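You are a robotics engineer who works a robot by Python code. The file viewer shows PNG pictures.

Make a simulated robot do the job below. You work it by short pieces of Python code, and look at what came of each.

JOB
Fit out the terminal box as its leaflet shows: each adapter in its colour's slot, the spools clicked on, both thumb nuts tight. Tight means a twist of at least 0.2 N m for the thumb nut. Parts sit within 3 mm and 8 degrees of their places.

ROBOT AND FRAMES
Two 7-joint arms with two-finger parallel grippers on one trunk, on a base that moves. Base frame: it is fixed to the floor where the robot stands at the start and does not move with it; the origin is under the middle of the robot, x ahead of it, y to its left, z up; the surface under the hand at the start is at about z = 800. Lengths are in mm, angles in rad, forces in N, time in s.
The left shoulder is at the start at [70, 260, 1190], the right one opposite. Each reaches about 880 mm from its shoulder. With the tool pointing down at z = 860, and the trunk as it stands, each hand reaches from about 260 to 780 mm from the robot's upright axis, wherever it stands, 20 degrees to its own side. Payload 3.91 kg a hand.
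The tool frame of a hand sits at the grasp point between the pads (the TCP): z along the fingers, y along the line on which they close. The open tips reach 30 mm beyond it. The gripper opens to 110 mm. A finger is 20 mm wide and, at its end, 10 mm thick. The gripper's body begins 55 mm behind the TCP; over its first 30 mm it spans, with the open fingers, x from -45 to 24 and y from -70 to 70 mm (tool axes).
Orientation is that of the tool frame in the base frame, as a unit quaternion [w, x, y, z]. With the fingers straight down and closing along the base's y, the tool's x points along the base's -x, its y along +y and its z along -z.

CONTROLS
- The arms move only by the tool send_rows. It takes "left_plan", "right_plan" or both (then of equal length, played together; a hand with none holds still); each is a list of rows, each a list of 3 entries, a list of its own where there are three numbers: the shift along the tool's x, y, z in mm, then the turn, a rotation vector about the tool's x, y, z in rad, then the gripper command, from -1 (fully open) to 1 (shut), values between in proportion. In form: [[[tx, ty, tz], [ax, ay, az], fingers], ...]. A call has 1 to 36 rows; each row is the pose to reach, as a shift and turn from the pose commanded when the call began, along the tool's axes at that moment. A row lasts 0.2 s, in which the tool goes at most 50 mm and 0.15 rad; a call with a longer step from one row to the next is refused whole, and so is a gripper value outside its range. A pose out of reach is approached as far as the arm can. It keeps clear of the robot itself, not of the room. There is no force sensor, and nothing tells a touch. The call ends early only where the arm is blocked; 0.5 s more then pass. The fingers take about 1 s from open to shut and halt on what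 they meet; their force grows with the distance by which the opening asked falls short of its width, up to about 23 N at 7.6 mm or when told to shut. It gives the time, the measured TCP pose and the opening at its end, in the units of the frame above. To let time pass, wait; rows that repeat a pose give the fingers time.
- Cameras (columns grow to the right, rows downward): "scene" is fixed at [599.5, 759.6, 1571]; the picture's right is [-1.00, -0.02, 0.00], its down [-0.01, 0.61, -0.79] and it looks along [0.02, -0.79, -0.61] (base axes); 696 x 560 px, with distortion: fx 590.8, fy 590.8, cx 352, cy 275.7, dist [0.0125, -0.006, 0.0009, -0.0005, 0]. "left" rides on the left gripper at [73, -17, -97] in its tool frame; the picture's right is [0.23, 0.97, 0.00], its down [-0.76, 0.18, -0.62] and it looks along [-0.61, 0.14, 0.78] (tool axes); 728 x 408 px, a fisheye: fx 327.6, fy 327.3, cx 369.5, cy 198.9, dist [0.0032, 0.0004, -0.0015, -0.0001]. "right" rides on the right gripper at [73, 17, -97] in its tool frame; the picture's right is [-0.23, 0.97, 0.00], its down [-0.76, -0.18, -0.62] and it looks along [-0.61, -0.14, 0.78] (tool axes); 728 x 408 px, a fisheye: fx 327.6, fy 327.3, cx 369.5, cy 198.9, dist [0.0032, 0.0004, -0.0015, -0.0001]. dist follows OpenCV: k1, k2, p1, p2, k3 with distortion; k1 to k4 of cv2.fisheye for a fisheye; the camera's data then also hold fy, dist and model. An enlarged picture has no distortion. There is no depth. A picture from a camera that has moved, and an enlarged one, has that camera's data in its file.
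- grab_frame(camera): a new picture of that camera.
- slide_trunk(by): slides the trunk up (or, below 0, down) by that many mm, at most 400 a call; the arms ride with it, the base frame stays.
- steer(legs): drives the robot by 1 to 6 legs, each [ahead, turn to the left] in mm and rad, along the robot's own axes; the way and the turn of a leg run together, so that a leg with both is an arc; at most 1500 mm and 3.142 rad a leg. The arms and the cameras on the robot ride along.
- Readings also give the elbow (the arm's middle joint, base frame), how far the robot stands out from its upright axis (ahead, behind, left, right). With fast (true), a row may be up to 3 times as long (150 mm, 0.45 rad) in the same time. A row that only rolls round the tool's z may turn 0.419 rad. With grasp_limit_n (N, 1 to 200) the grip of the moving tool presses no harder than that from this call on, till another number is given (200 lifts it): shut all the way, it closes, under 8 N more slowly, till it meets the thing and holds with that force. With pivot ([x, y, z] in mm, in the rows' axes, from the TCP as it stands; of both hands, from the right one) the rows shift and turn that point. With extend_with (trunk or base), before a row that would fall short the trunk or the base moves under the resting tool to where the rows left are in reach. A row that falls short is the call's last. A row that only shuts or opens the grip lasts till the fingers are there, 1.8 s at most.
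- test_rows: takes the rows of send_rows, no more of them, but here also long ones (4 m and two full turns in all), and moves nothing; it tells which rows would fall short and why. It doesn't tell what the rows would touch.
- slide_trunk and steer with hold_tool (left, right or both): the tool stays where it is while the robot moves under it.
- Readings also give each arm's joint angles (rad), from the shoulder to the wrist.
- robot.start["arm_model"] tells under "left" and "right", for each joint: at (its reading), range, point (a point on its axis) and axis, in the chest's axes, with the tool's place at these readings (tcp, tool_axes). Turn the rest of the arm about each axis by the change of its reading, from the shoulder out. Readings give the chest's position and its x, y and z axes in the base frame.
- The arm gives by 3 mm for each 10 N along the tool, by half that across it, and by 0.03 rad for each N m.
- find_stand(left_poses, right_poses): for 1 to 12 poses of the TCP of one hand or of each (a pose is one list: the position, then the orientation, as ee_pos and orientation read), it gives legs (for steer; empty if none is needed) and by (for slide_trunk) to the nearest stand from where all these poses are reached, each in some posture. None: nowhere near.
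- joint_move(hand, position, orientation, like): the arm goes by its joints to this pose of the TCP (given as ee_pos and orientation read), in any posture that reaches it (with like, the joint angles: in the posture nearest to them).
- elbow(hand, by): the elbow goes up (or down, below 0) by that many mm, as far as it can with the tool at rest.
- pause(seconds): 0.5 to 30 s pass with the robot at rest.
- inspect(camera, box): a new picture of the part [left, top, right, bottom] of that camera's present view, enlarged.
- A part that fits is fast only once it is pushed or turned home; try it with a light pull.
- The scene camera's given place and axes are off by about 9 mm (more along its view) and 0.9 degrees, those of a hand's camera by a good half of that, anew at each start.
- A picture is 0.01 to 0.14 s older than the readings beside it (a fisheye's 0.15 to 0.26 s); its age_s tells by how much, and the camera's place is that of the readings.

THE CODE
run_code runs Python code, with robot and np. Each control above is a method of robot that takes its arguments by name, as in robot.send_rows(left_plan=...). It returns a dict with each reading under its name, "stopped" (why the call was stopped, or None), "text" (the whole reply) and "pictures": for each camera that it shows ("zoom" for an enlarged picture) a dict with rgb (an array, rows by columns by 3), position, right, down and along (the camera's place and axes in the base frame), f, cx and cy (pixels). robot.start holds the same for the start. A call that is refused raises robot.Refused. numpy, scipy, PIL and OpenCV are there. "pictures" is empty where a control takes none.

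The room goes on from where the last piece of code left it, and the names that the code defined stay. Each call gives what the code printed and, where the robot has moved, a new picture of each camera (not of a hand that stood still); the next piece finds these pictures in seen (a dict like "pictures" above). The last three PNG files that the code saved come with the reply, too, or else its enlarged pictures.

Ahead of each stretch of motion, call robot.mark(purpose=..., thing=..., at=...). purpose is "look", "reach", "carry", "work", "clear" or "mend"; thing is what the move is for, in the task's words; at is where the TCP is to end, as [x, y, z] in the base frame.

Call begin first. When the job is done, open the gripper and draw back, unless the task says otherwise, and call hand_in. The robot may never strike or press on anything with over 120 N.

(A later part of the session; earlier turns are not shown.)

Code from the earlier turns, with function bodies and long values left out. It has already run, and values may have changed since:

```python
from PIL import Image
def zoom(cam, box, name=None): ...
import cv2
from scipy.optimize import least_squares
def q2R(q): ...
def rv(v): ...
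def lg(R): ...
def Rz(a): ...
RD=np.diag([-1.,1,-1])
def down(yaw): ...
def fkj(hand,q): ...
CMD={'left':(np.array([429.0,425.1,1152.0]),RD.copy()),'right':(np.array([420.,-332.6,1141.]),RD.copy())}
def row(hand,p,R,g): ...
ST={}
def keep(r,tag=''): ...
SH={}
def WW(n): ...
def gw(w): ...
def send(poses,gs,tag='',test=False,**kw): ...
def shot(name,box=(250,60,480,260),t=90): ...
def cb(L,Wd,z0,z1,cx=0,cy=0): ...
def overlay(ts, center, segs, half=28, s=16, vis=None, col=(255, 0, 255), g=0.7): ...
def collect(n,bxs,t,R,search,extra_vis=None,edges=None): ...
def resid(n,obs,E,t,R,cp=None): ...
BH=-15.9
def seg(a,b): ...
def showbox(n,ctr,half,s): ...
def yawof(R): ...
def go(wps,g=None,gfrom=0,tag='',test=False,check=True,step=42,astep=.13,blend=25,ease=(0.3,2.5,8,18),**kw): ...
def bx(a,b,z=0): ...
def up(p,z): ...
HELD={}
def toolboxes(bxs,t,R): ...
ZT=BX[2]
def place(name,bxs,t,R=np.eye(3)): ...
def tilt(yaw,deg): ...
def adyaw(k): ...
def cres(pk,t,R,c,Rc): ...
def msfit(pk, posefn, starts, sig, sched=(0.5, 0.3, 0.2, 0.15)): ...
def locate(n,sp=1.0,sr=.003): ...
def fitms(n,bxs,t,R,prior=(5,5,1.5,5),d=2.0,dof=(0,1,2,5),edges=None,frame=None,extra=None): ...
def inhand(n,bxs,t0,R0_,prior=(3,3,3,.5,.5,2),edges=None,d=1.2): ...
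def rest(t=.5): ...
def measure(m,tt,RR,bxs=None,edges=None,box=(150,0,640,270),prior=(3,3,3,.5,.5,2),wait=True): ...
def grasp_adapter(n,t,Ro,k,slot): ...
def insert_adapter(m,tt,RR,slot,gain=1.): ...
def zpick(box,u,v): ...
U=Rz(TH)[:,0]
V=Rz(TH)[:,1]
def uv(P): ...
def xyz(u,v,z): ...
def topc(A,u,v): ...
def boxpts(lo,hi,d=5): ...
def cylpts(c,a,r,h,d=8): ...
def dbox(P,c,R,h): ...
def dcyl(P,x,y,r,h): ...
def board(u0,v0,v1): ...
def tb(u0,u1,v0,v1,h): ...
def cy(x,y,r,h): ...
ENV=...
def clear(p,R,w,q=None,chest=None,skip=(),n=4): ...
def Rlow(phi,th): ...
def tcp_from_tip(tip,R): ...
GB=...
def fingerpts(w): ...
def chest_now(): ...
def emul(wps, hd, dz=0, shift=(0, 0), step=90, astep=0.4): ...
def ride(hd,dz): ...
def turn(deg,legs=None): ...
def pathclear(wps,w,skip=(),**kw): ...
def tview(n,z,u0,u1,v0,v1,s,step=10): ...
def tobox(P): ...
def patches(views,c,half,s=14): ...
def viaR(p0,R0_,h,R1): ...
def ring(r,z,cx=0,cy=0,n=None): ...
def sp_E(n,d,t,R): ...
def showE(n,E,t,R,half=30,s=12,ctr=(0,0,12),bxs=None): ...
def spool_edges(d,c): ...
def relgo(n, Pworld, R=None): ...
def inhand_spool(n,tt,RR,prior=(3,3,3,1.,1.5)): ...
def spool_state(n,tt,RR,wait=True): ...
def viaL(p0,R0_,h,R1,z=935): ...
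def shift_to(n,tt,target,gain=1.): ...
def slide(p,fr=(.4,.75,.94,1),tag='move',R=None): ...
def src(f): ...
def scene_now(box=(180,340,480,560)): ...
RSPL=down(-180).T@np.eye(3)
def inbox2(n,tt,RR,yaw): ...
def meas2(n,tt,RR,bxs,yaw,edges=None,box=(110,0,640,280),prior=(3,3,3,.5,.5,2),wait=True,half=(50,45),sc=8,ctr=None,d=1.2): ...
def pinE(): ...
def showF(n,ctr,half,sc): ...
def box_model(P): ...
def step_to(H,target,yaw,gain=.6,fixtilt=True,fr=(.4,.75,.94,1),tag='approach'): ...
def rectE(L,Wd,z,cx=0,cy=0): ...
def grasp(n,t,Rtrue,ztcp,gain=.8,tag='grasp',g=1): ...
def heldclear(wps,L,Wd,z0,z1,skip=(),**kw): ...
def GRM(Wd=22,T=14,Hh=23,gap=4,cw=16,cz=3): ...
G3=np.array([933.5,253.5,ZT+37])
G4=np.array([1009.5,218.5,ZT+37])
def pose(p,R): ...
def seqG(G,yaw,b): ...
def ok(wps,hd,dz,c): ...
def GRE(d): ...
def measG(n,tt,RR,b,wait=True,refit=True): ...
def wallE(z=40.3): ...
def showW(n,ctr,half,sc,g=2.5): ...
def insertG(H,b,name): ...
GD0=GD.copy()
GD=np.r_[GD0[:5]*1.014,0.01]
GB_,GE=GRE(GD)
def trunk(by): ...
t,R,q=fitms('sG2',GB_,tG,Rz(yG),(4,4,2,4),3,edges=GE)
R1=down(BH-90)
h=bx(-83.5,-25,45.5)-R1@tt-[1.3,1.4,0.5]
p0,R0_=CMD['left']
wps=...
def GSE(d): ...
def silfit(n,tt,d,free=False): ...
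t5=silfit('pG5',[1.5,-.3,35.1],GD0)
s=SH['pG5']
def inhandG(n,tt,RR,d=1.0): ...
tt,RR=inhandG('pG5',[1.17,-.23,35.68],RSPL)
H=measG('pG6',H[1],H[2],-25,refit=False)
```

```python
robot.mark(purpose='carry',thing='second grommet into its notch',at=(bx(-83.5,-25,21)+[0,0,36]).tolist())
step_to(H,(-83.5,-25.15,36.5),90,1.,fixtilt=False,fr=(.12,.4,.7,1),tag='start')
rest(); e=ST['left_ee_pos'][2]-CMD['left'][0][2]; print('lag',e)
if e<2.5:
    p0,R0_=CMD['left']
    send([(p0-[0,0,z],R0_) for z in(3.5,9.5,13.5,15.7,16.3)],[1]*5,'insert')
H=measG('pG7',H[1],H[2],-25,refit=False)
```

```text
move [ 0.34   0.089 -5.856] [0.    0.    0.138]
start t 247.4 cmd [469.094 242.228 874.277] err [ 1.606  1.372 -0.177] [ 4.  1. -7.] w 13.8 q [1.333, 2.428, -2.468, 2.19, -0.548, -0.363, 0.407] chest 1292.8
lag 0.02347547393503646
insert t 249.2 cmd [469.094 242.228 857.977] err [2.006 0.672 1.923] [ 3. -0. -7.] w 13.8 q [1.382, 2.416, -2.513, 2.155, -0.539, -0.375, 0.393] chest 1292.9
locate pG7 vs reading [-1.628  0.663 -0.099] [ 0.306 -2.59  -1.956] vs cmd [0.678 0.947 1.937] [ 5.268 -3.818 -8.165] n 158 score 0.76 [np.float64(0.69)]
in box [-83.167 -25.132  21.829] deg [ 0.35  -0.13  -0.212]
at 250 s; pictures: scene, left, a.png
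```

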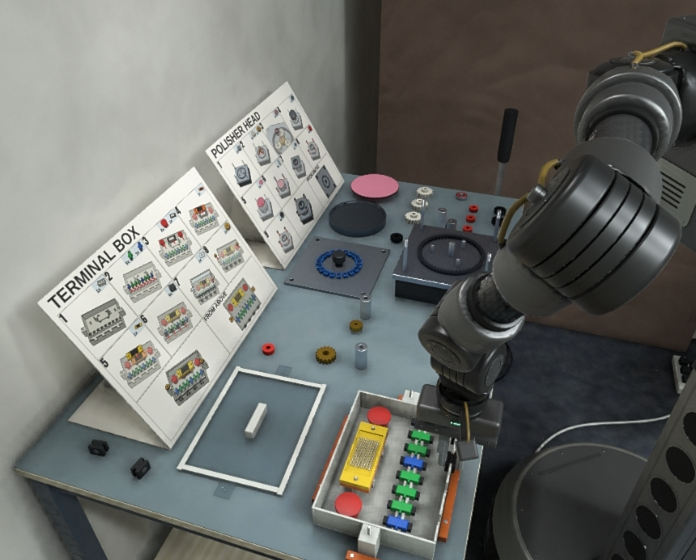

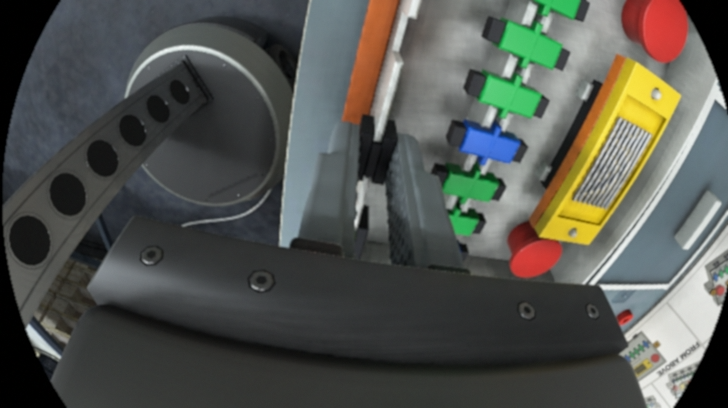

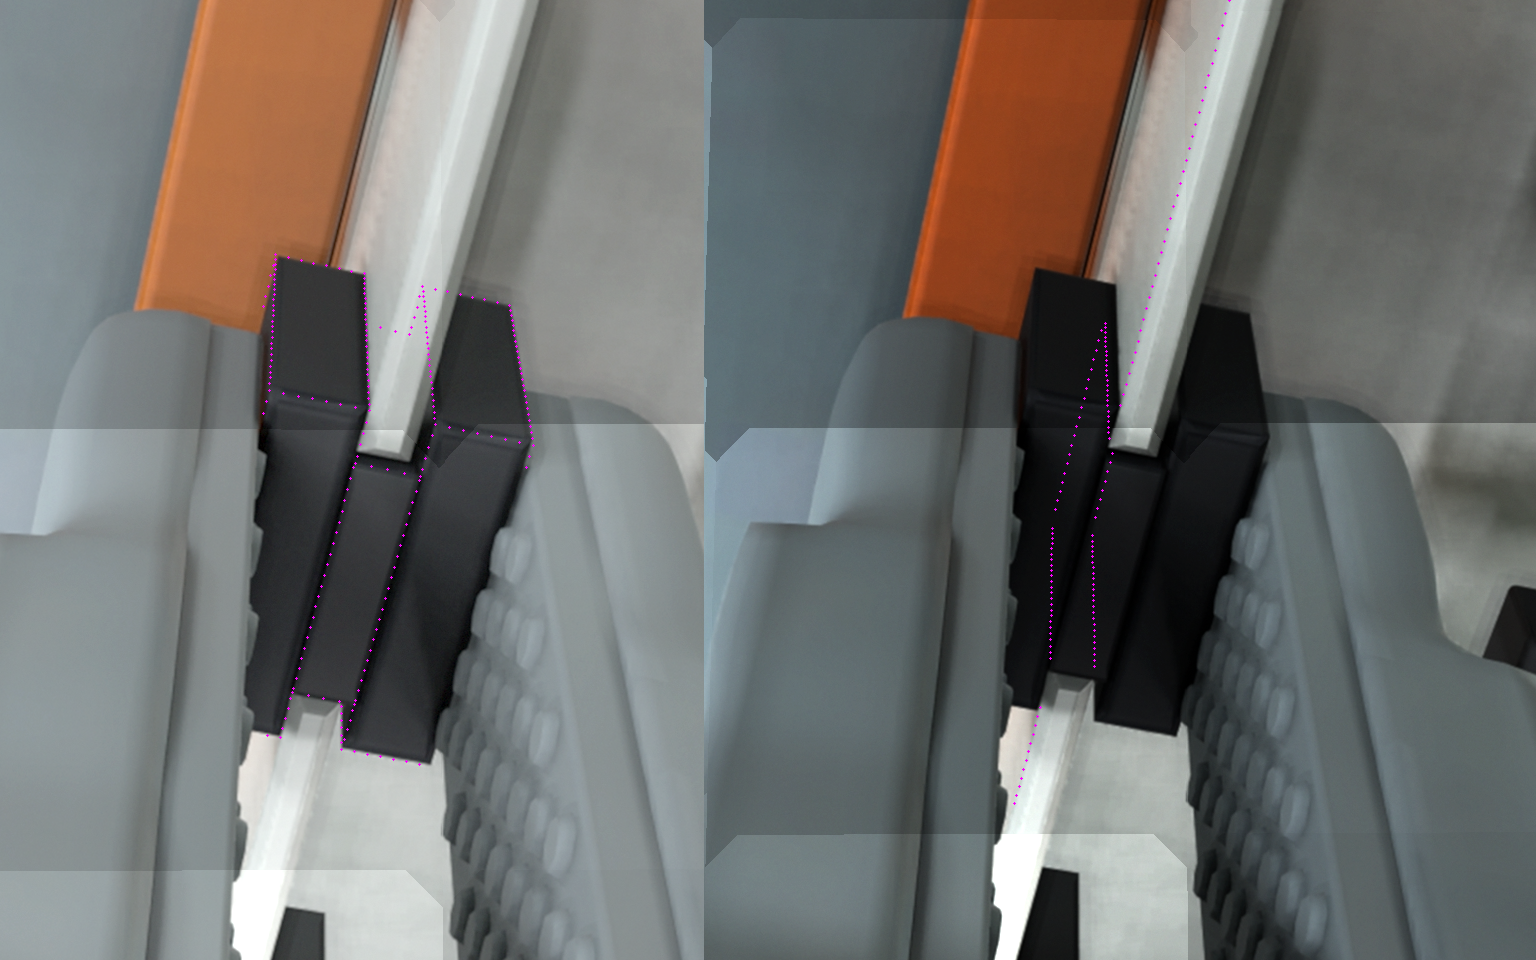

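```python
place('g2',[cb(15,22.5,0,19)],[-83.5,-25,21]); ENV.pop('gromR',None)
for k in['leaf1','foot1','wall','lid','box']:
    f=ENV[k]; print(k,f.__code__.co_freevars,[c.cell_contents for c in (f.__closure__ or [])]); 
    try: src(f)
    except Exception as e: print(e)
zoom('scene',[10,270,230,500],'a.png')
Image.fromarray(tview('scene',0,760,1060,400,600,4,20)).save('b.png')
print(uv(G3),uv(G4))
```

```text
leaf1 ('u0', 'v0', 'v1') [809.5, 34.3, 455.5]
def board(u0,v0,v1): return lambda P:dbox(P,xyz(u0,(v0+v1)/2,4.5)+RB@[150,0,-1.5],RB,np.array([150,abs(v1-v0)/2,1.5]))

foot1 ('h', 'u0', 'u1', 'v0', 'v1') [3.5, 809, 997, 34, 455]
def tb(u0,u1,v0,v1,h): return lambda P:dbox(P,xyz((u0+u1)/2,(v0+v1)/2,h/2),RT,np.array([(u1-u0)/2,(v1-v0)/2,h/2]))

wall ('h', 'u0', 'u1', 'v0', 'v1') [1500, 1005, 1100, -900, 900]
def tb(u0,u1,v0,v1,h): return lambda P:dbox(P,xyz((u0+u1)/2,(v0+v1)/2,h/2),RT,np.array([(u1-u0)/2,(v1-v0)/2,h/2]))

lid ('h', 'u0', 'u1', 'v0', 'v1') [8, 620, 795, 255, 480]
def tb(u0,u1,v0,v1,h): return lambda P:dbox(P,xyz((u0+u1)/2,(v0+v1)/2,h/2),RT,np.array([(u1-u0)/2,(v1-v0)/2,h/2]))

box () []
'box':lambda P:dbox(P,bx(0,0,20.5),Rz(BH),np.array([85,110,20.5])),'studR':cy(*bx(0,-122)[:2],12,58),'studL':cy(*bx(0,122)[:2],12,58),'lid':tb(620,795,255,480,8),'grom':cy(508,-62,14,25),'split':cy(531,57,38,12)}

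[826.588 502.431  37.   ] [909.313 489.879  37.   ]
at 250 s; pictures: a.png, b.png
```

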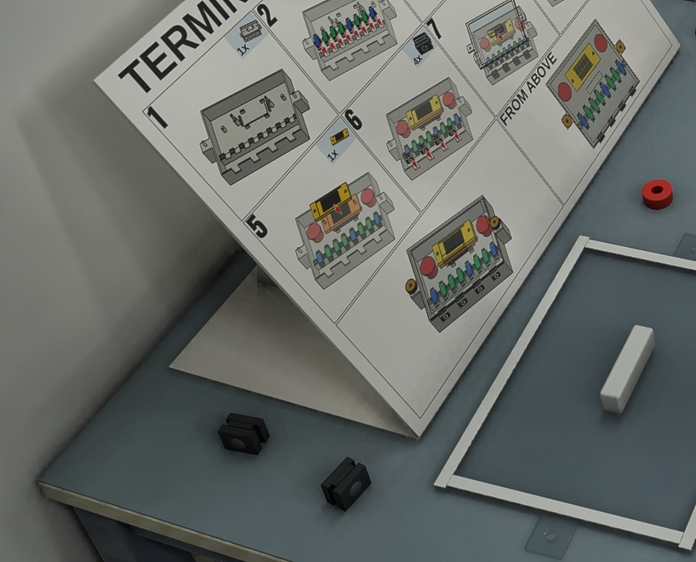

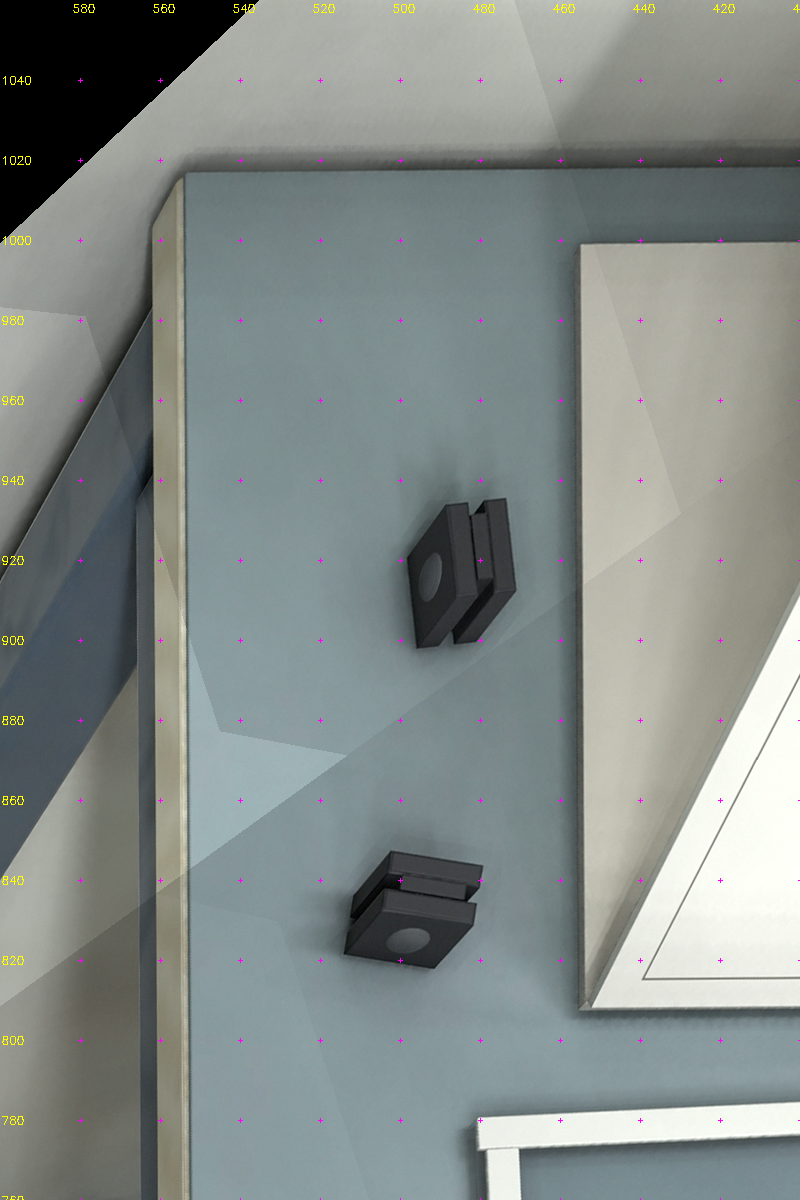

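```python
def fishproj(pic,P):
    Rc=np.array([pic['right'],pic['down'],pic['along']]); X=(P-pic['position'])@Rc.T
    r=np.hypot(X[...,0],X[...,1]); th=np.arctan2(r,X[...,2]); k=[0.0032,0.0004,-0.0015,-0.0001]
    d=th*(1+k[0]*th**2+k[1]*th**4+k[2]*th**6+k[3]*th**8)
    return 327.6*d*X[...,0]/r+369.5,327.3*d*X[...,1]/r+198.9,th
def floormap(pic,z=0,u0=-900,u1=500,v0=-600,v1=1000,s=.4):
    uu,vv=np.meshgrid(np.arange(u1,u0,-1/s),np.arange(v1,v0,-1/s),indexing='ij')
    P=uu[...,None]*U+vv[...,None]*V+[0,0,z]; x,y,th=fishproj(pic,P)
    im=cv2.remap(pic['rgb'],x.astype(np.float32),y.astype(np.float32),cv2.INTER_LINEAR); im[th>1.14]=0
    im=(255*(im/255.)**.6).astype(np.uint8)
    for u in range(-800,500,200):
        for v in range(-400,1000,200): cv2.drawMarker(im,(int((v1-v)*s),int((u1-u)*s)),(255,0,255),cv2.MARKER_CROSS,6,1)
    cv2.circle(im,(int(v1*s),int(u1*s)),int(284*s),(0,255,0),1); cv2.circle(im,(int((v1-260)*s),int((u1-42)*s)),int(284*s),(255,255,0),1); cv2.circle(im,(int((v1-145)*s),int((u1+113)*s)),int(284*s),(0,255,255),1)
    return im
print(robot.start['pictures'].keys())
pics=[SH['pG7']['raw'],SH['sO']['raw'],SH['sS']['raw'],SH['s0']['raw'],SH['pL1']['raw'],SH['h1']['raw']]
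ims=[floormap(p) for p in pics]
Image.fromarray(np.vstack([np.hstack(ims[:3]),np.hstack(ims[3:])])).save('a.png')
Image.fromarray(np.vstack([np.hstack([robot.start['pictures'][k]['rgb'] for k in('left','right')]),np.hstack([SH[k]['raw']['rgb'] for k in('s1','s2')])])).save('b.png')
```

```text
dict_keys(['scene', 'right', 'left'])
at 250 s; pictures: a.png, b.png
```

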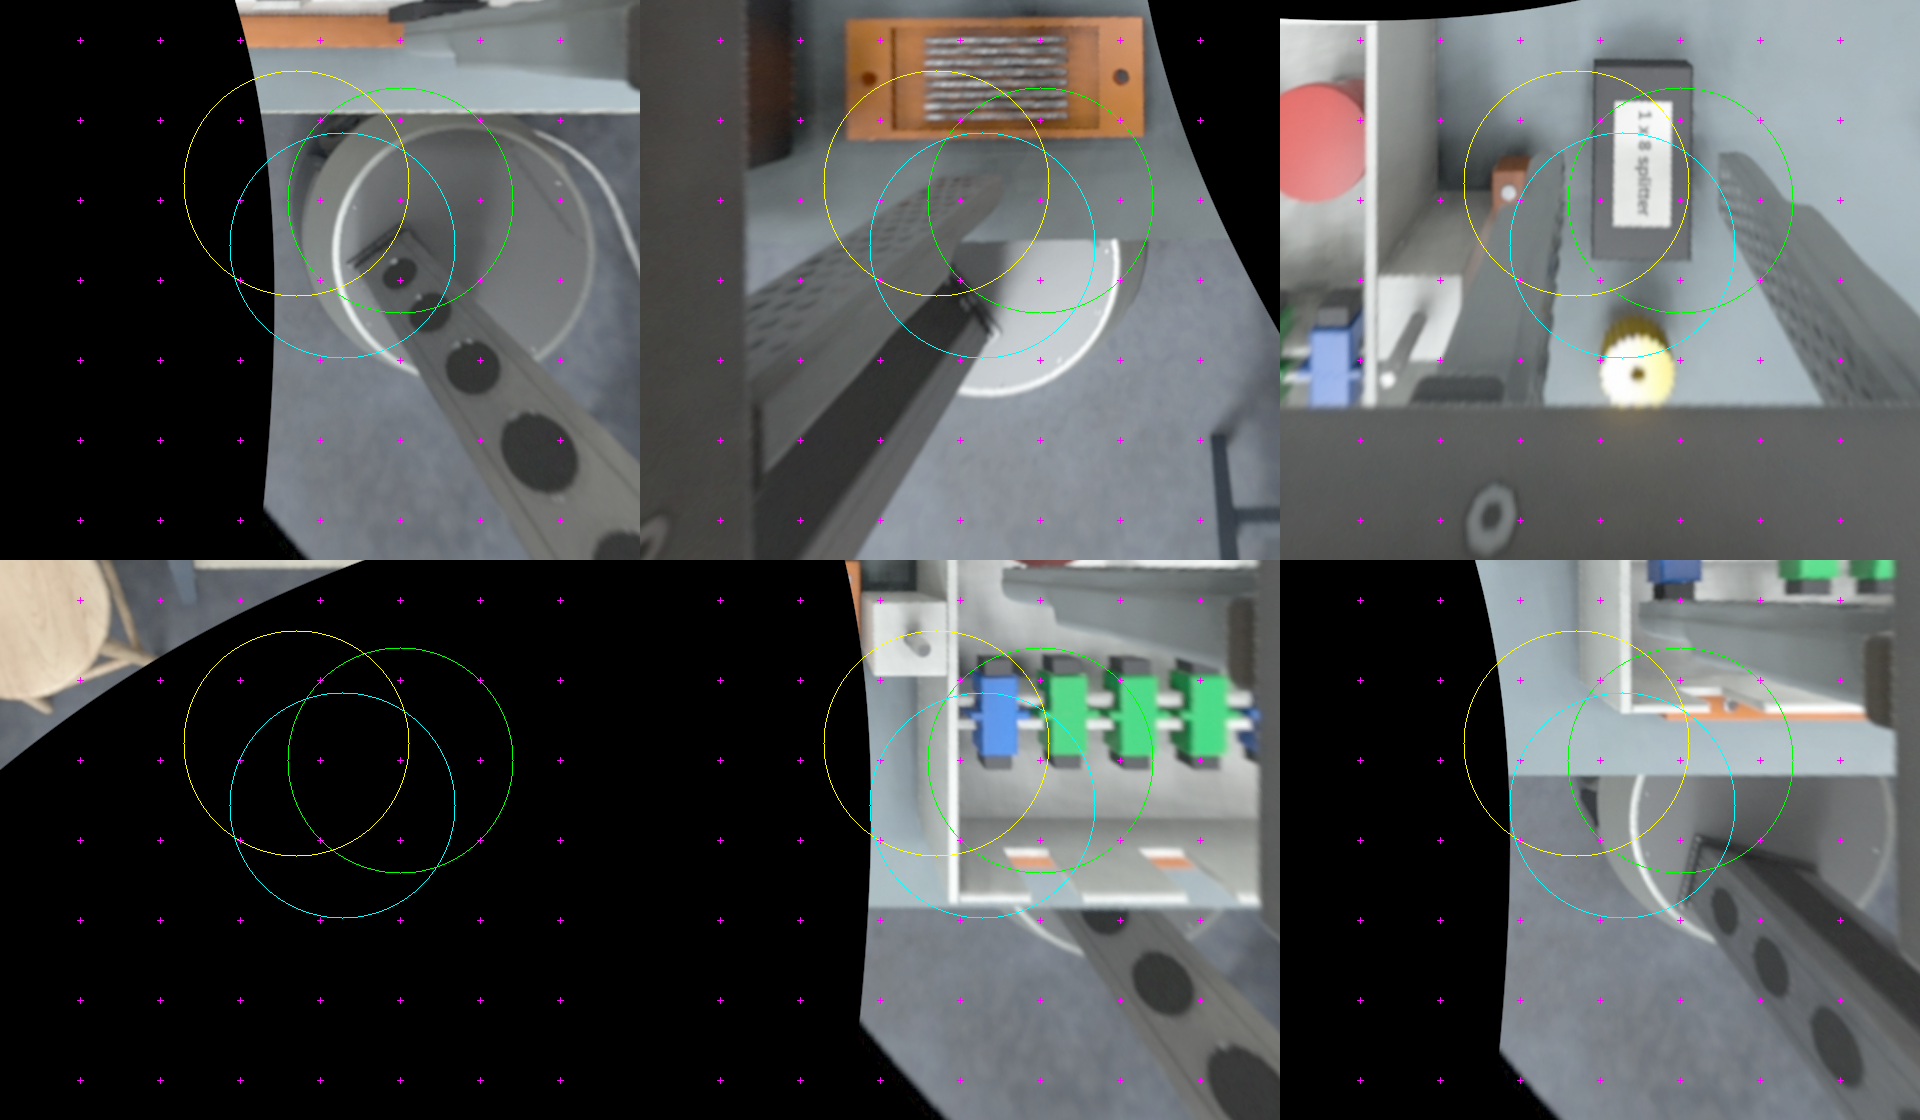

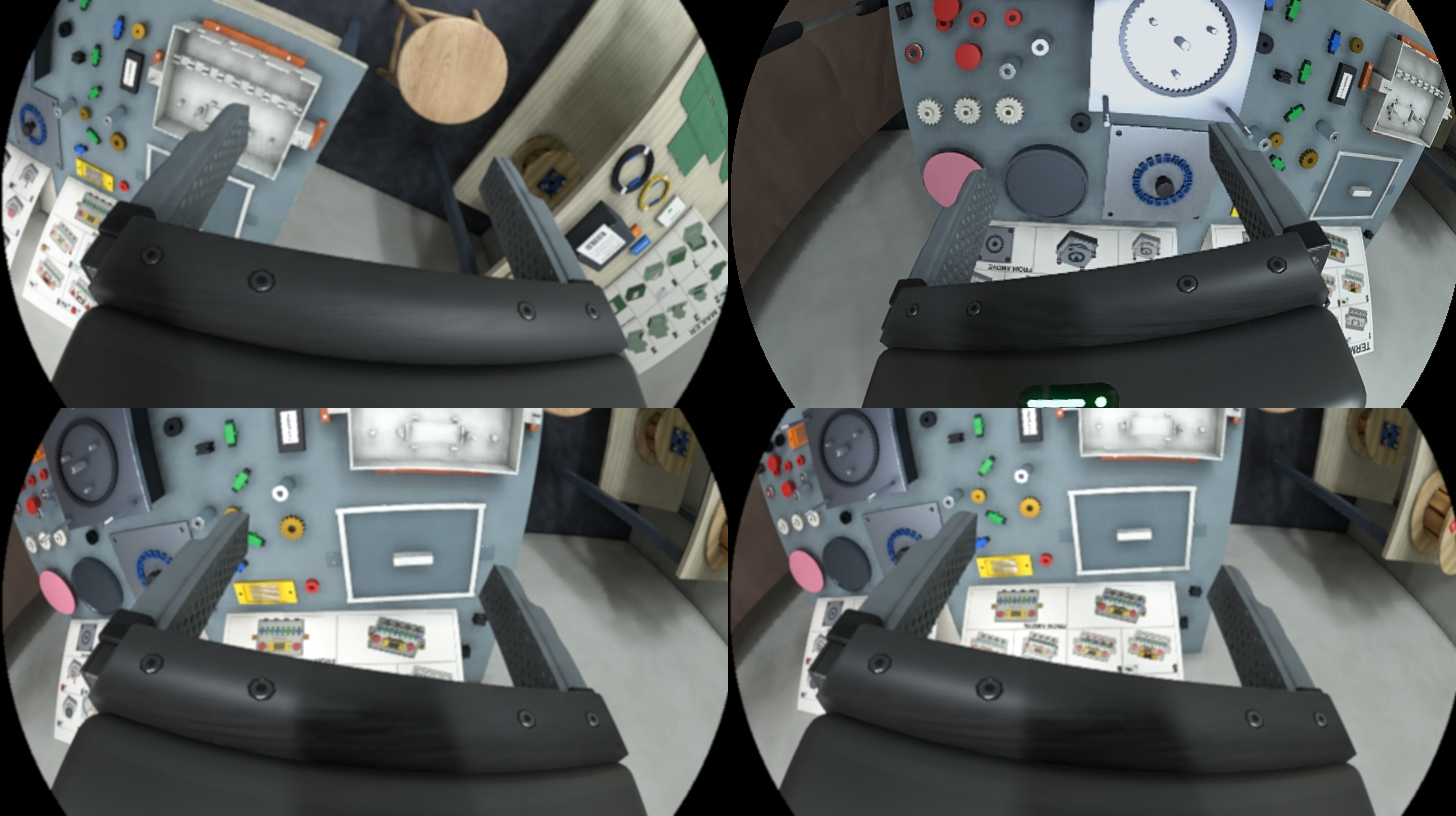

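```python
def fishray(pic,x,y):
    d=np.array([(x-369.5)/327.6,(y-198.9)/327.3]); th=np.linalg.norm(d); t=th
    for _ in range(5): t=th/(1+0.0032*t**2+0.0004*t**4-0.0015*t**6-0.0001*t**8)
    v=np.r_[np.sin(t)*d/th,np.cos(t)]; return np.array([pic['right'],pic['down'],pic['along']]).T@v
def hit(pic,x,y,z):
    r=fishray(pic,x,y); return pic['position']+r*(z-pic['position'][2])/r[2]
P0=robot.start['pictures']['left']; P1=SH['s1']['raw']
print('pole foot',uv(hit(P0,432,148,0)),uv(hit(P1,570,470-408,0)))
for z in(400,800,1000): print('pole at',z,uv(hit(P0,478,270,z)),uv(hit(P1,700,552-408,z)))
print('table2 edge',[uv(hit(P0,x,y,800)).round() for x,y in[(545,250),(620,150),(700,50)]])
print('shelf',[uv(hit(P0,x,y,200)).round() for x,y in[(455,185),(595,0)]])
print('stool',[uv(hit(P0,x,y,450)).round() for x,y in[(453,70),(397,70)]],[uv(hit(P0,x,y,0)).round() for x,y in[(378,72),(403,0)]])
print(ST['stands out'],ST['left_elbow'],uv(np.array(ST['left_elbow'])))
Image.fromarray(np.hstack([floormap(P0,0,-300,1100,200,1600,.5),floormap(P0,800,-300,1100,200,1600,.5)])).save('a.png')
```

```text
pole foot [ 713.159 1077.779 -802.445] [ 706.831 1158.668 -802.445]
pole at 400 [ 934.456 1417.734 -402.445] [ 838.809 1741.519 -402.445]
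pole at 800 [601.609 981.319  -2.445] [ 653.557 1067.036   -2.445]
pole at 1000 [435.185 763.112 197.555] [560.931 729.794 197.555]
table2 edge [array([ 476., 1088.,   -2.]), array([ 200., 1028.,   -2.]), array([ -84., 1039.,   -2.])]
shelf [array([ 728., 1167., -602.]), array([-185., 1149., -602.])]
stool [array([ 320.,  783., -352.]), array([ 395.,  662., -352.])] [array([ 533.,  699., -802.]), array([ 241.,  635., -802.])]
[471.0, 284.0, 613.0, 542.0] [422.0, 368.6, 1318.8] [303.231 471.17  516.355]
at 250 s; pictures: a.png
```

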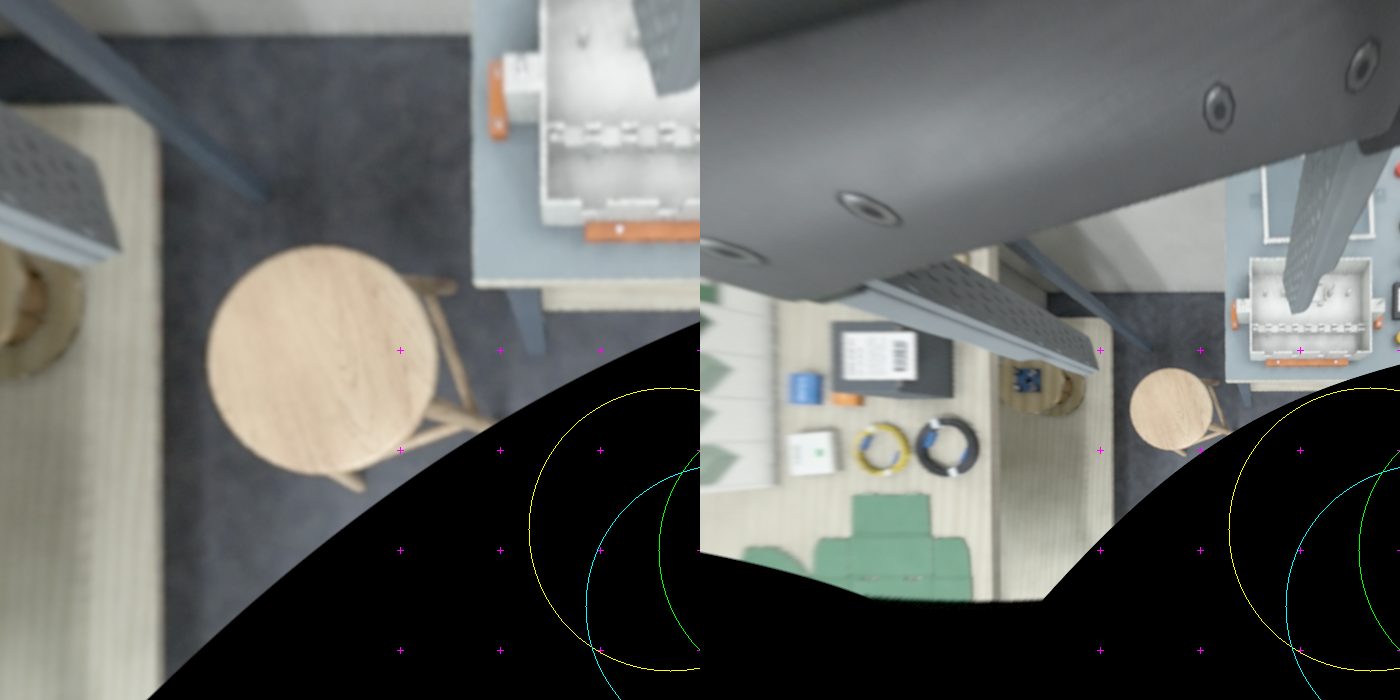

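```python
ENV['wall']=tb(1020,1100,-900,1500,1500)
tG3=np.array([933.5,253.5,ZT]); tG4=np.array([1009.5,218.5,ZT])
def lean(yaw,th,ph=0): return down(yaw)@rv([np.radians(th),0,0])@rv([0,np.radians(ph),0])
for th in(0,8,12,16):
  for sg in(1,):
    R=lean(-9,th*sg); top_=-R[:,2]
    if top_@V<0: R=lean(-9,-th*sg)
    p=tG4+[0,0,9.5]-R[:,2]*30
    print(th,(-R[:,2]@V).round(2),clear(p,R,30,skip=()),clear(p-R[:,2]*25,R,30))
print('G3',clear(tG3+[0,0,36.5],down(-115),32),clear(tG3+[0,0,57],down(-115),32),clear(tG3+[0,0,100],down(-115),32))
print(np.round(lean(-9,12)[:,2]@V,2))
```

```text
0 0.0 [('leaf1', -1.3), ('table', 9.5), ('foot1', 9.9), ('wall', 62.9)] [('leaf1', -1.4), ('foot1', 32.0), ('table', 34.5), ('wall', 62.9)]
8 0.14 [('leaf1', -0.9), ('table', 5.9), ('foot1', 12.6), ('wall', 64.6)] [('leaf1', -1.3), ('table', 30.6), ('foot1', 36.3), ('wall', 65.1)]
12 0.21 [('leaf1', 1.4), ('table', 4.1), ('foot1', 14.2), ('wall', 65.5)] [('leaf1', 1.7), ('table', 28.5), ('foot1', 38.3), ('wall', 66.1)]
16 0.27 [('table', 2.3), ('leaf1', 8.2), ('foot1', 15.9), ('wall', 66.3)] [('leaf1', 8.4), ('table', 26.4), ('foot1', 40.4), ('wall', 67.2)]
G3 [('table', 6.5), ('leaf1', 14.6), ('lid', 17.1), ('foot1', 33.5)] [('leaf1', 14.6), ('lid', 25.5), ('table', 27.0), ('foot1', 40.8)] [('leaf1', 21.4), ('lid', 64.3), ('table', 70.0), ('foot1', 74.4)]
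-0.21
at 250 s; pictures: none, as the robot has not moved
```

```python
R4=down(-99); p4=tG4+[0,0,36]+R4[:,0]*13.5
print(clear(p4,R4,34),clear(p4+[0,0,22],R4,34),clear(p4+[0,0,60],R4,34))
Rn=down(BH-180); n4=bx(-83.5+13.5,25,57); n3=bx(-83.5,75,57); R2=down(BH-90)
lidc=np.array([778,163,ZT+45]); nut1=np.array([461.8,79.5,ZT+34]); nut2=np.array([617.5,-74,ZT+34])
for u0,v0,hd in[(45,230,-72),(45,270,-72),(45,300,-72),(45,270,-82),(60,250,-78)]:
    c=xyz(u0,v0,0); out=[]
    for dz in(0,-50):
        out.append([ok([(up(p4,900)+V*40,R4),(p4+[0,0,22],R4),(p4+U*e,R4)],hd,dz,c) for e in(0,15)])
    for dz in(60,100):
        out.append([ok([(up(n4,905),Rn),(n4,Rn)],hd,dz,c),ok([(up(n3,905),R2),(n3,R2)],hd,dz,c),ok([(up(G3,900),down(-115)),(G3+U*10,down(-115))],hd,dz,c),
          ok([(up(lidc,900),R2),(lidc,R2),(up(lidc,920),R2),(bx(0,0,115),R2),(bx(0,0,85),R2)],hd,dz,c),
          ok([(up(nut1,920),R2),(nut1,R2),(up(nut1,920),R2),(bx(0,-122,115),R2),(bx(0,-122,75),R2)],hd,dz,c),
          ok([(up(nut2,920),R2),(nut2,R2),(up(nut2,930),R2),(bx(0,122,125),R2),(bx(0,122,75),R2)],hd,dz,c)])
    print(u0,v0,hd,out)
```

```text
[('leaf1', 0.0), ('table', 6.0), ('foot1', 35.0), ('wall', 53.8)] [('leaf1', 0.0), ('table', 28.0), ('foot1', 42.6), ('wall', 53.8)] [('leaf1', 1.9), ('wall', 53.8), ('table', 66.0), ('foot1', 71.6)]
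45 230 -72 [[0, 8], [0, 0], [30, 38, 0, 0, 220, 0], [78, 70, 0, 0, 223, 327]]
45 270 -72 [[0, 0], [0, 0], [58, 48, 0, 0, 260, 0], [98, 89, 0, 0, 264, 368]]
45 300 -72 [[0, 0], [0, 0], [87, 59, 0, 0, 290, 0], [115, 102, 0, 0, 293, 398]]
45 270 -82 [[0, 0], [0, 0], [67, 79, 0, 0, 195, 0], [99, 99, 0, 0, 198, 0]]
60 250 -78 [[0, 0], [0, 0], [73, 80, 0, 0, 205, 0], [102, 100, 0, 0, 209, 288]]
at 250 s; pictures: scene
```

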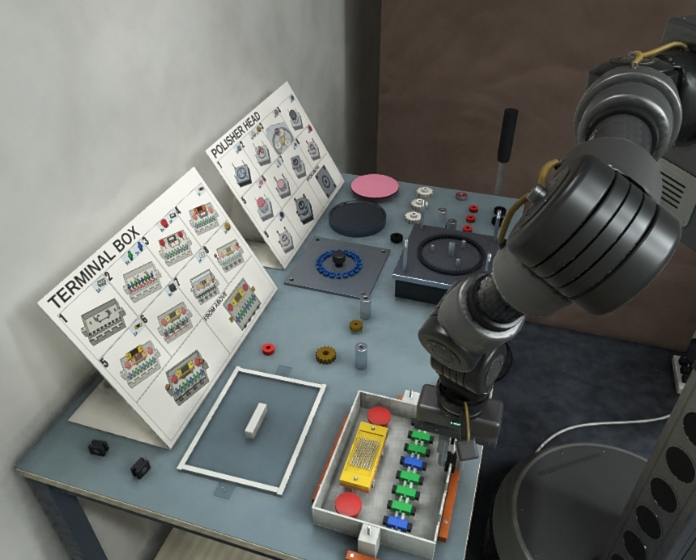

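```python
for ph in(0,5,8,11):
    R4=tilt(-99,-ph); tip=tG4+[0,0,7]+down(-99)[:,0]*13.5; p4=tip-R4[:,2]*30
    print(ph,(-R4[:,2]@V).round(2),clear(p4,R4,34,n=2),clear(p4-R4[:,2]*22,R4,34,n=2))
for z0 in range(-55,-215,-15):
    m=(GB[:,2]<=z0+.01)&(GB[:,2]>z0-15)
    if m.any(): print(z0,GB[m].min(0)[:2],GB[m].max(0)[:2])
PH=8; R4=tilt(-99,-PH); p4=tip-R4[:,2]*30; Rn=tilt(BH-180,-PH)
for u0,v0,hd in[(45,230,-72),(45,270,-72),(45,270,-82)]:
    c=xyz(u0,v0,0)
    for dz in(60,100,130):
        pre=[(up(p4,900+dz)-U*40,R4)]; pre3=[(up(G3,910),down(-115))]
        print(u0,v0,hd,dz,[ok(pre+[(up(n4,910),Rn),(n4,Rn)],hd,dz,c),ok(pre+[(up(n4,910),Rn),(n4,Rn),(up(n4,910),Rn)]+pre3+[(G3,down(-115))],hd,dz,c),ok(pre3+[(up(n3,910),R2),(n3,R2)],hd,dz,c)])
```

```text
0 0.0 [('leaf1', 0.0), ('table', 7.0)] [('leaf1', 0.0), ('table', 29.0)]
5 0.09 [('table', 6.1), ('leaf1', 10.7)] [('leaf1', 10.6), ('table', 28.0)]
8 0.14 [('table', 5.6), ('leaf1', 16.4)] [('leaf1', 16.8), ('table', 27.4)]
11 0.19 [('table', 5.1), ('leaf1', 21.5)] [('leaf1', 23.2), ('table', 26.7)]
-55 [-45. -56.] [24. 56.]
-70 [-45. -56.] [24. 56.]
-85 [-45. -56.] [103.  56.]
-100 [-45. -56.] [103.  56.]
-115 [-36.788 -38.   ] [103.     36.948]
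-130 [-36.788 -38.   ] [103.     36.948]
-145 [-36.788 -36.943] [90.    36.948]
45 230 -72 60 [0, 0, 0]
45 230 -72 100 [0, 0, 0]
45 230 -72 130 [0, 0, 0]
45 270 -72 60 [0, 0, 8]
45 270 -72 100 [0, 0, 0]
45 270 -72 130 [0, 0, 0]
45 270 -82 60 [0, 0, 61]
45 270 -82 100 [0, 0, 0]
45 270 -82 130 [0, 0, 125]
at 250 s; pictures: scene
```

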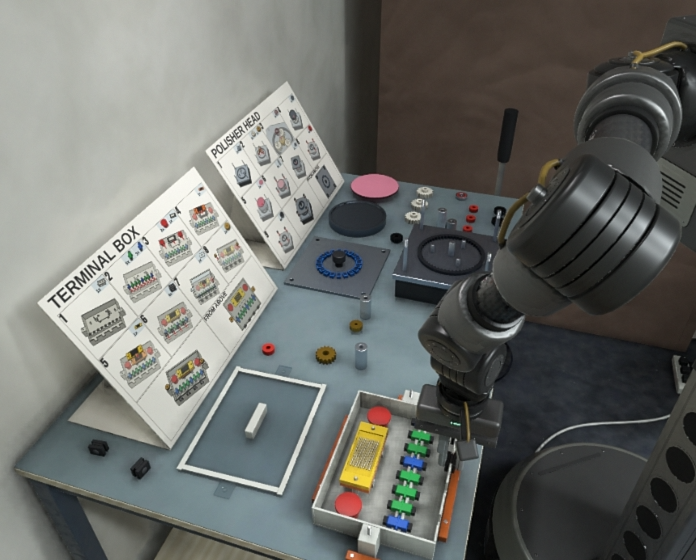

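```python
tgt=[xyz(-250,750,-802),xyz(-250,750,100),xyz(-100,500,-802),xyz(-350,300,-802)]
lst=[]
for n,s in SH.items():
    r=[]
    for P in tgt:
        x,y,th=fishproj(s['raw'],P); r.append((int(x),int(y)) if th<1.12 and 0<y<408 else None)
    if any(r[:3]): lst.append(n); print(n,r)
ims=[]
for n in lst[:6]:
    im=(255*(SH[n]['raw']['rgb']/255.)**.6).astype(np.uint8).copy()
    for P in tgt:
        x,y,th=fishproj(SH[n]['raw'],P); cv2.circle(im,(int(x),int(y)),6,(255,0,255),2)
    ims.append(im)
while len(ims)<6: ims.append(np.zeros((408,728,3),np.uint8))
Image.fromarray(np.vstack([np.hstack(ims[i:i+2]) for i in(0,2,4)])).save('a.png')
```

```text
hG3 [(80, 16), None, (136, 36), (133, 119)]
hB3 [(105, 145), None, (157, 145), (185, 210)]
hG5 [(64, 50), None, (114, 67), (119, 142)]
sB [(61, 110), None, (98, 90), (137, 156)]
sB2 [(61, 110), None, (98, 90), (137, 156)]
sB3 [(58, 112), None, (94, 92), (134, 159)]
sS [(194, 183), (82, 404), (253, 162), (300, 222)]
sSg [(194, 183), (82, 404), (253, 162), (300, 222)]
gS [(190, 186), None, (248, 164), (297, 224)]
sO [(452, 274), None, (444, 233), (516, 208)]
gO [(451, 280), None, (443, 239), (516, 214)]
sG2 [(47, 102), None, (82, 81), (119, 147)]
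gG2 [(45, 104), None, (79, 84), (117, 150)]
at 250 s; pictures: a.png
```

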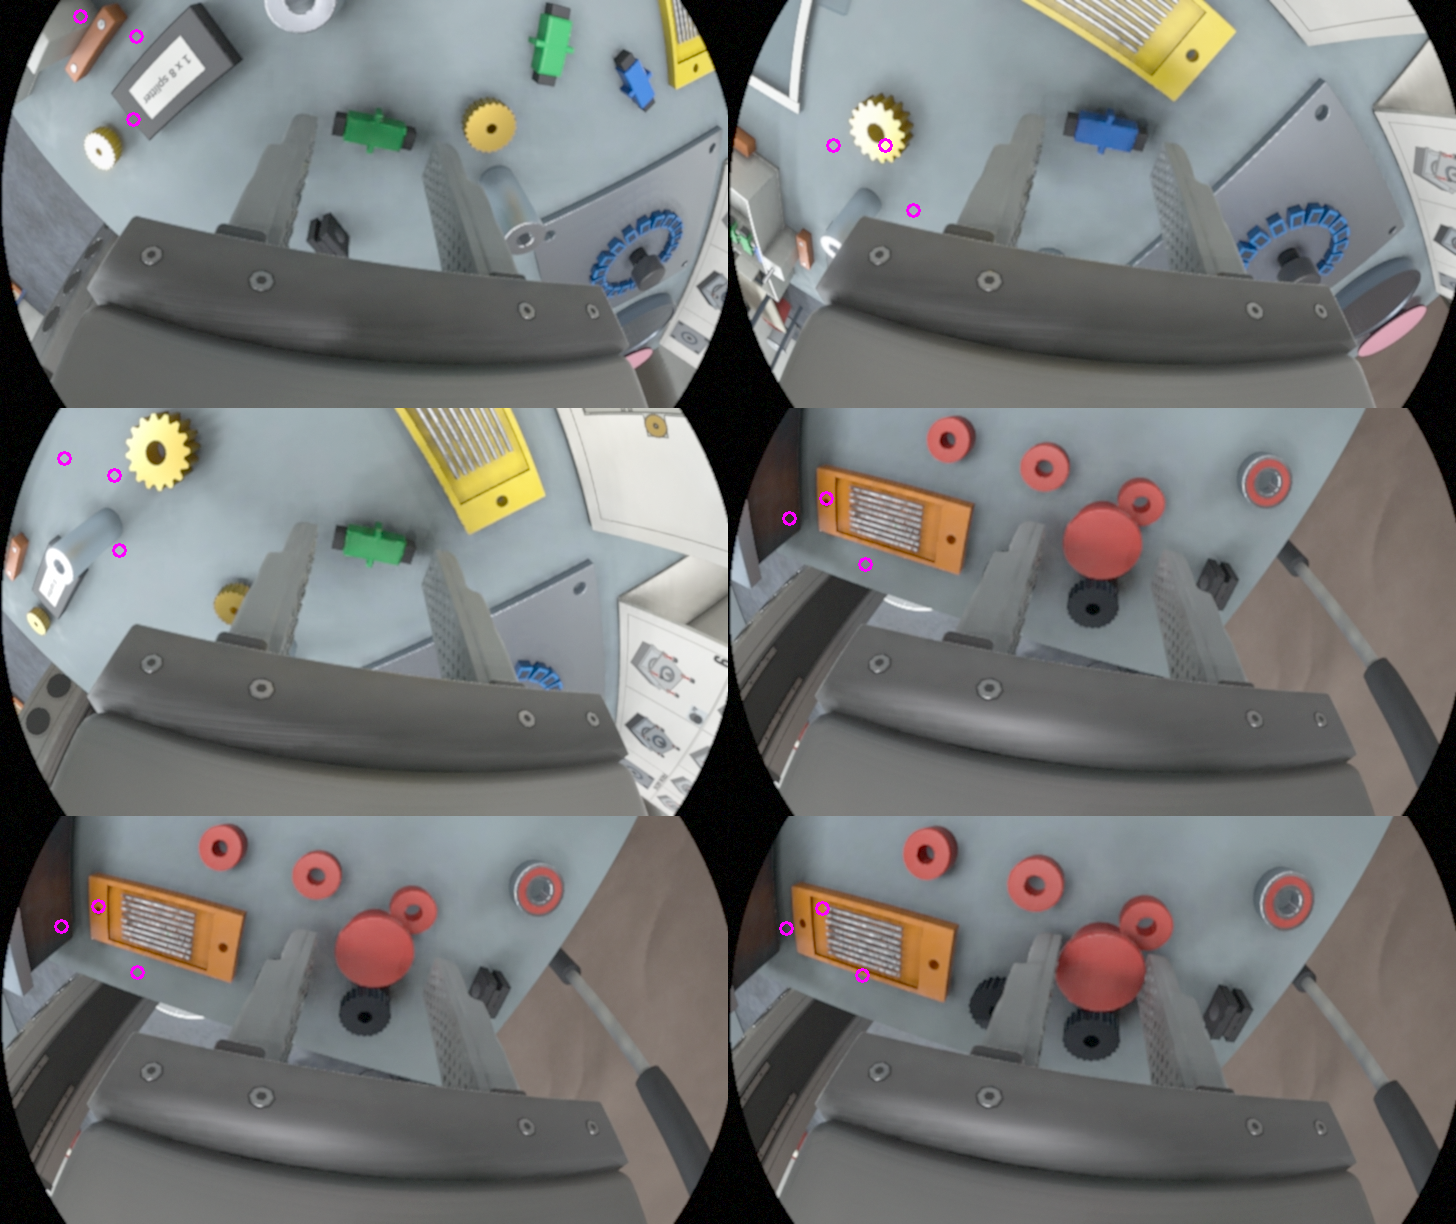

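```python
x0,y0,hd=ST['robot x, y, heading']; print(x0,y0,hd)
tgt=xyz(45,255,0)[:2]; th=np.radians(60); A=np.array([[-np.cos(hd),np.cos(hd+th)],[-np.sin(hd),np.sin(hd+th)]])
L1,L2=np.linalg.solve(A,tgt-[x0,y0]); legs=[[-float(L1),0],[0,float(th)],[float(L2),0],[0,float(np.radians(-72)-hd-th)]]; print(legs,tgt)
p0,R0_=CMD['left']
robot.mark(purpose='clear',thing='second grommet',at=up(p0,925).tolist())
send([(p0+[0,0,1.2],R0_),(p0+[0,0,1.2],R0_)],[1,gw(23)],'open')
go([(up(p0,900),R0_),(up(p0,925)+[15,3,0],R0_)],g=gw(36),gfrom=1.0,tag='lift',ease=(8,))
def drive(legs):
    x0,y0,h0=ST['robot x, y, heading']; p,R=CMD['left']
    r=keep(robot.steer(legs=legs),'steer'); x1,y1,h1=r['robot x, y, heading']; Tr=Rz(np.degrees(h1-h0))
    CMD['left']=(Tr@(p-[x0,y0,0])+[x1,y1,0],Tr@R)
    print(r['text']); print('err',np.array(r['left_ee_pos'])-CMD['left'][0],1e3*lg(q2R(r['left_orientation'])@CMD['left'][1].T)); return r
robot.mark(purpose='reach',thing='third grommet (far left)',at=[1010,225,900])
r=drive(legs)
Image.fromarray(r['pictures']['left']['rgb']).save('l.png') if 'left' in r['pictures'] else None
```

```text
-4.8 1.4 -1.212
[[-285.7536370816111, 0], [0, 1.0471975511965976], [222.10126153096516, 0], [0, -1.091834612632515]] [113.95 232.52]
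open t 250.4 cmd [469.094 242.228 859.177] err [2.106 0.572 0.623] [ 3. -0.  2.] w 22.9 q [1.382, 2.416, -2.513, 2.157, -0.539, -0.375, 0.401] chest 1294.0
lift t 251.5 cmd [484.094 245.228 925.   ] err [1.406 0.972 0.   ] [2. 1. 2.] w 35.9 q [1.098, 2.414, -2.297, 2.257, -0.504, -0.262, 0.49] chest 1292.3
clock: 260.6
left_ee_pos: [613.1, 465.2, 926.3]
left_orientation: [-0.001, 0.806, 0.592, 0.001]
left_width: 35.9
left_joint angles: [1.098, 2.417, -2.299, 2.255, -0.501, -0.257, 0.478]
left_elbow: [562.5, 571.3, 1397.0]
right_ee_pos: [-57.1, -272.8, 1229.5]
right_orientation: [0.0, 0.582, 0.813, 0.0]
right_width: 110.1
right_joint angles: [-0.394, 2.539, 0.511, 2.161, -0.922, 0.628, 2.833]
right_elbow: [-245.7, -124.2, 1582.1]
trunk travel left (down, up): [-803.0, 137.0]
robot x, y, heading: [121.3, 236.1, -1.239]
stands out: [471.0, 284.0, 619.0, 541.0]
chest position: [121.4, 232.1, 1292.8]
chest axes: [[0.3251, -0.9457, 0.0], [0.9457, 0.3251, 0.0], [0.0, 0.0, 1.0]]
err [-3.499 -1.441  1.3  ] [ 2.797 -0.418 -6.995]
at 261 s; pictures: scene, right, left
```

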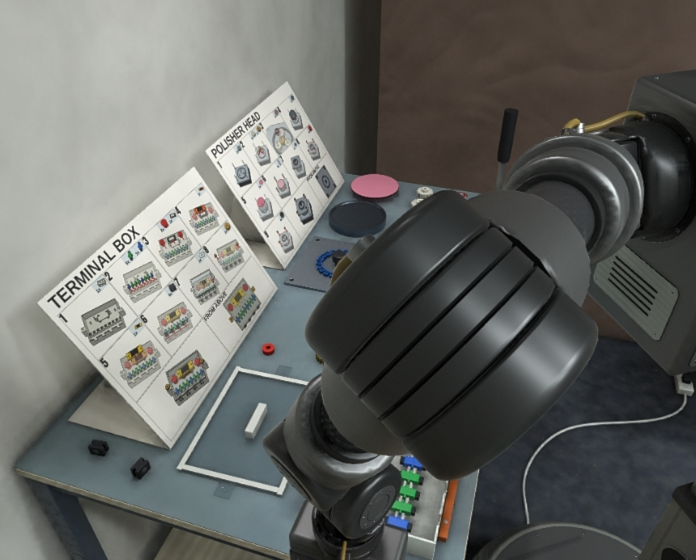

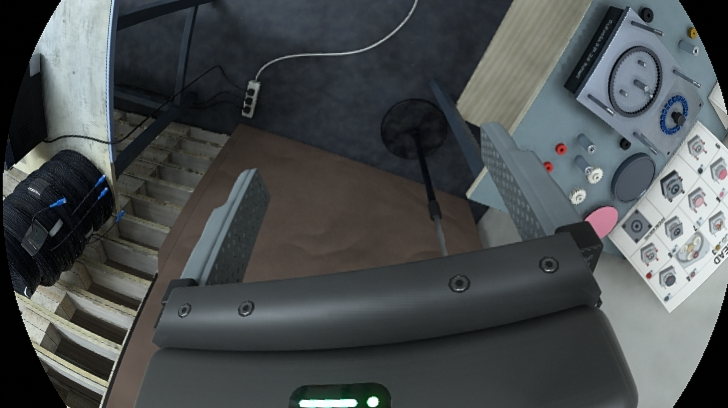

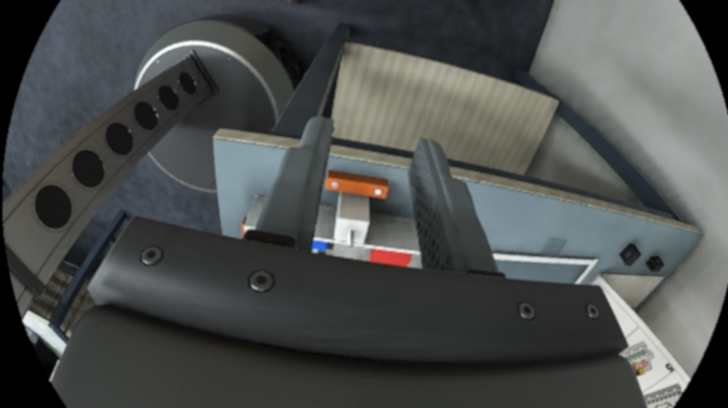

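```python
def chest_now():
    C=np.array(ST['chest axes']); c=ST['chest position']; return np.array([c[0],c[1],c[2],np.degrees(np.arctan2(C[0,1],C[0,0]))])
def emul(wps,hd,dz=0,pos=None):
    ch=chest_now(); pos=ch[:2] if pos is None else pos; Tr=Rz(ch[3]-hd)
    P=[(Tr@(np.array(p,float)-[pos[0],pos[1],dz])+[ch[0],ch[1],0],Tr@R) for p,R in wps]
    return robot.test_rows(left_plan=[row('left',p,R,0) for p,R in P])['text']
shot('n0',(240,150,700,300),100); s=SH['n0']
yw=yawof(s['R']@RD.T); print(s['p'],yw)
CMD['left']=(s['p']-[1.2,1.2,0],down(yw-.1)); CMD['left'][0][2]=925
a=overlay(WW('n0'),tG3+U*40,[(t+R@A,t+R@B) for t,R in((tG3,Rz(65)),(tG4,Rz(-9))) for A,B in GE],(60,40),8,None,g=.7)
b=showbox('n0',(0,115,41),(60,40),8)
Image.fromarray(np.hstack([a,b])).save('a.png')
print(fkj('left',np.array(ST['left_joint angles']))[0], chest_now())
```

```text
[612.688 465.258 927.1  ] -107.31655809409932
[ -60.706  540.964 -366.121] [ 121.4    232.1   1292.8    -71.029]
at 261 s; pictures: a.png
```

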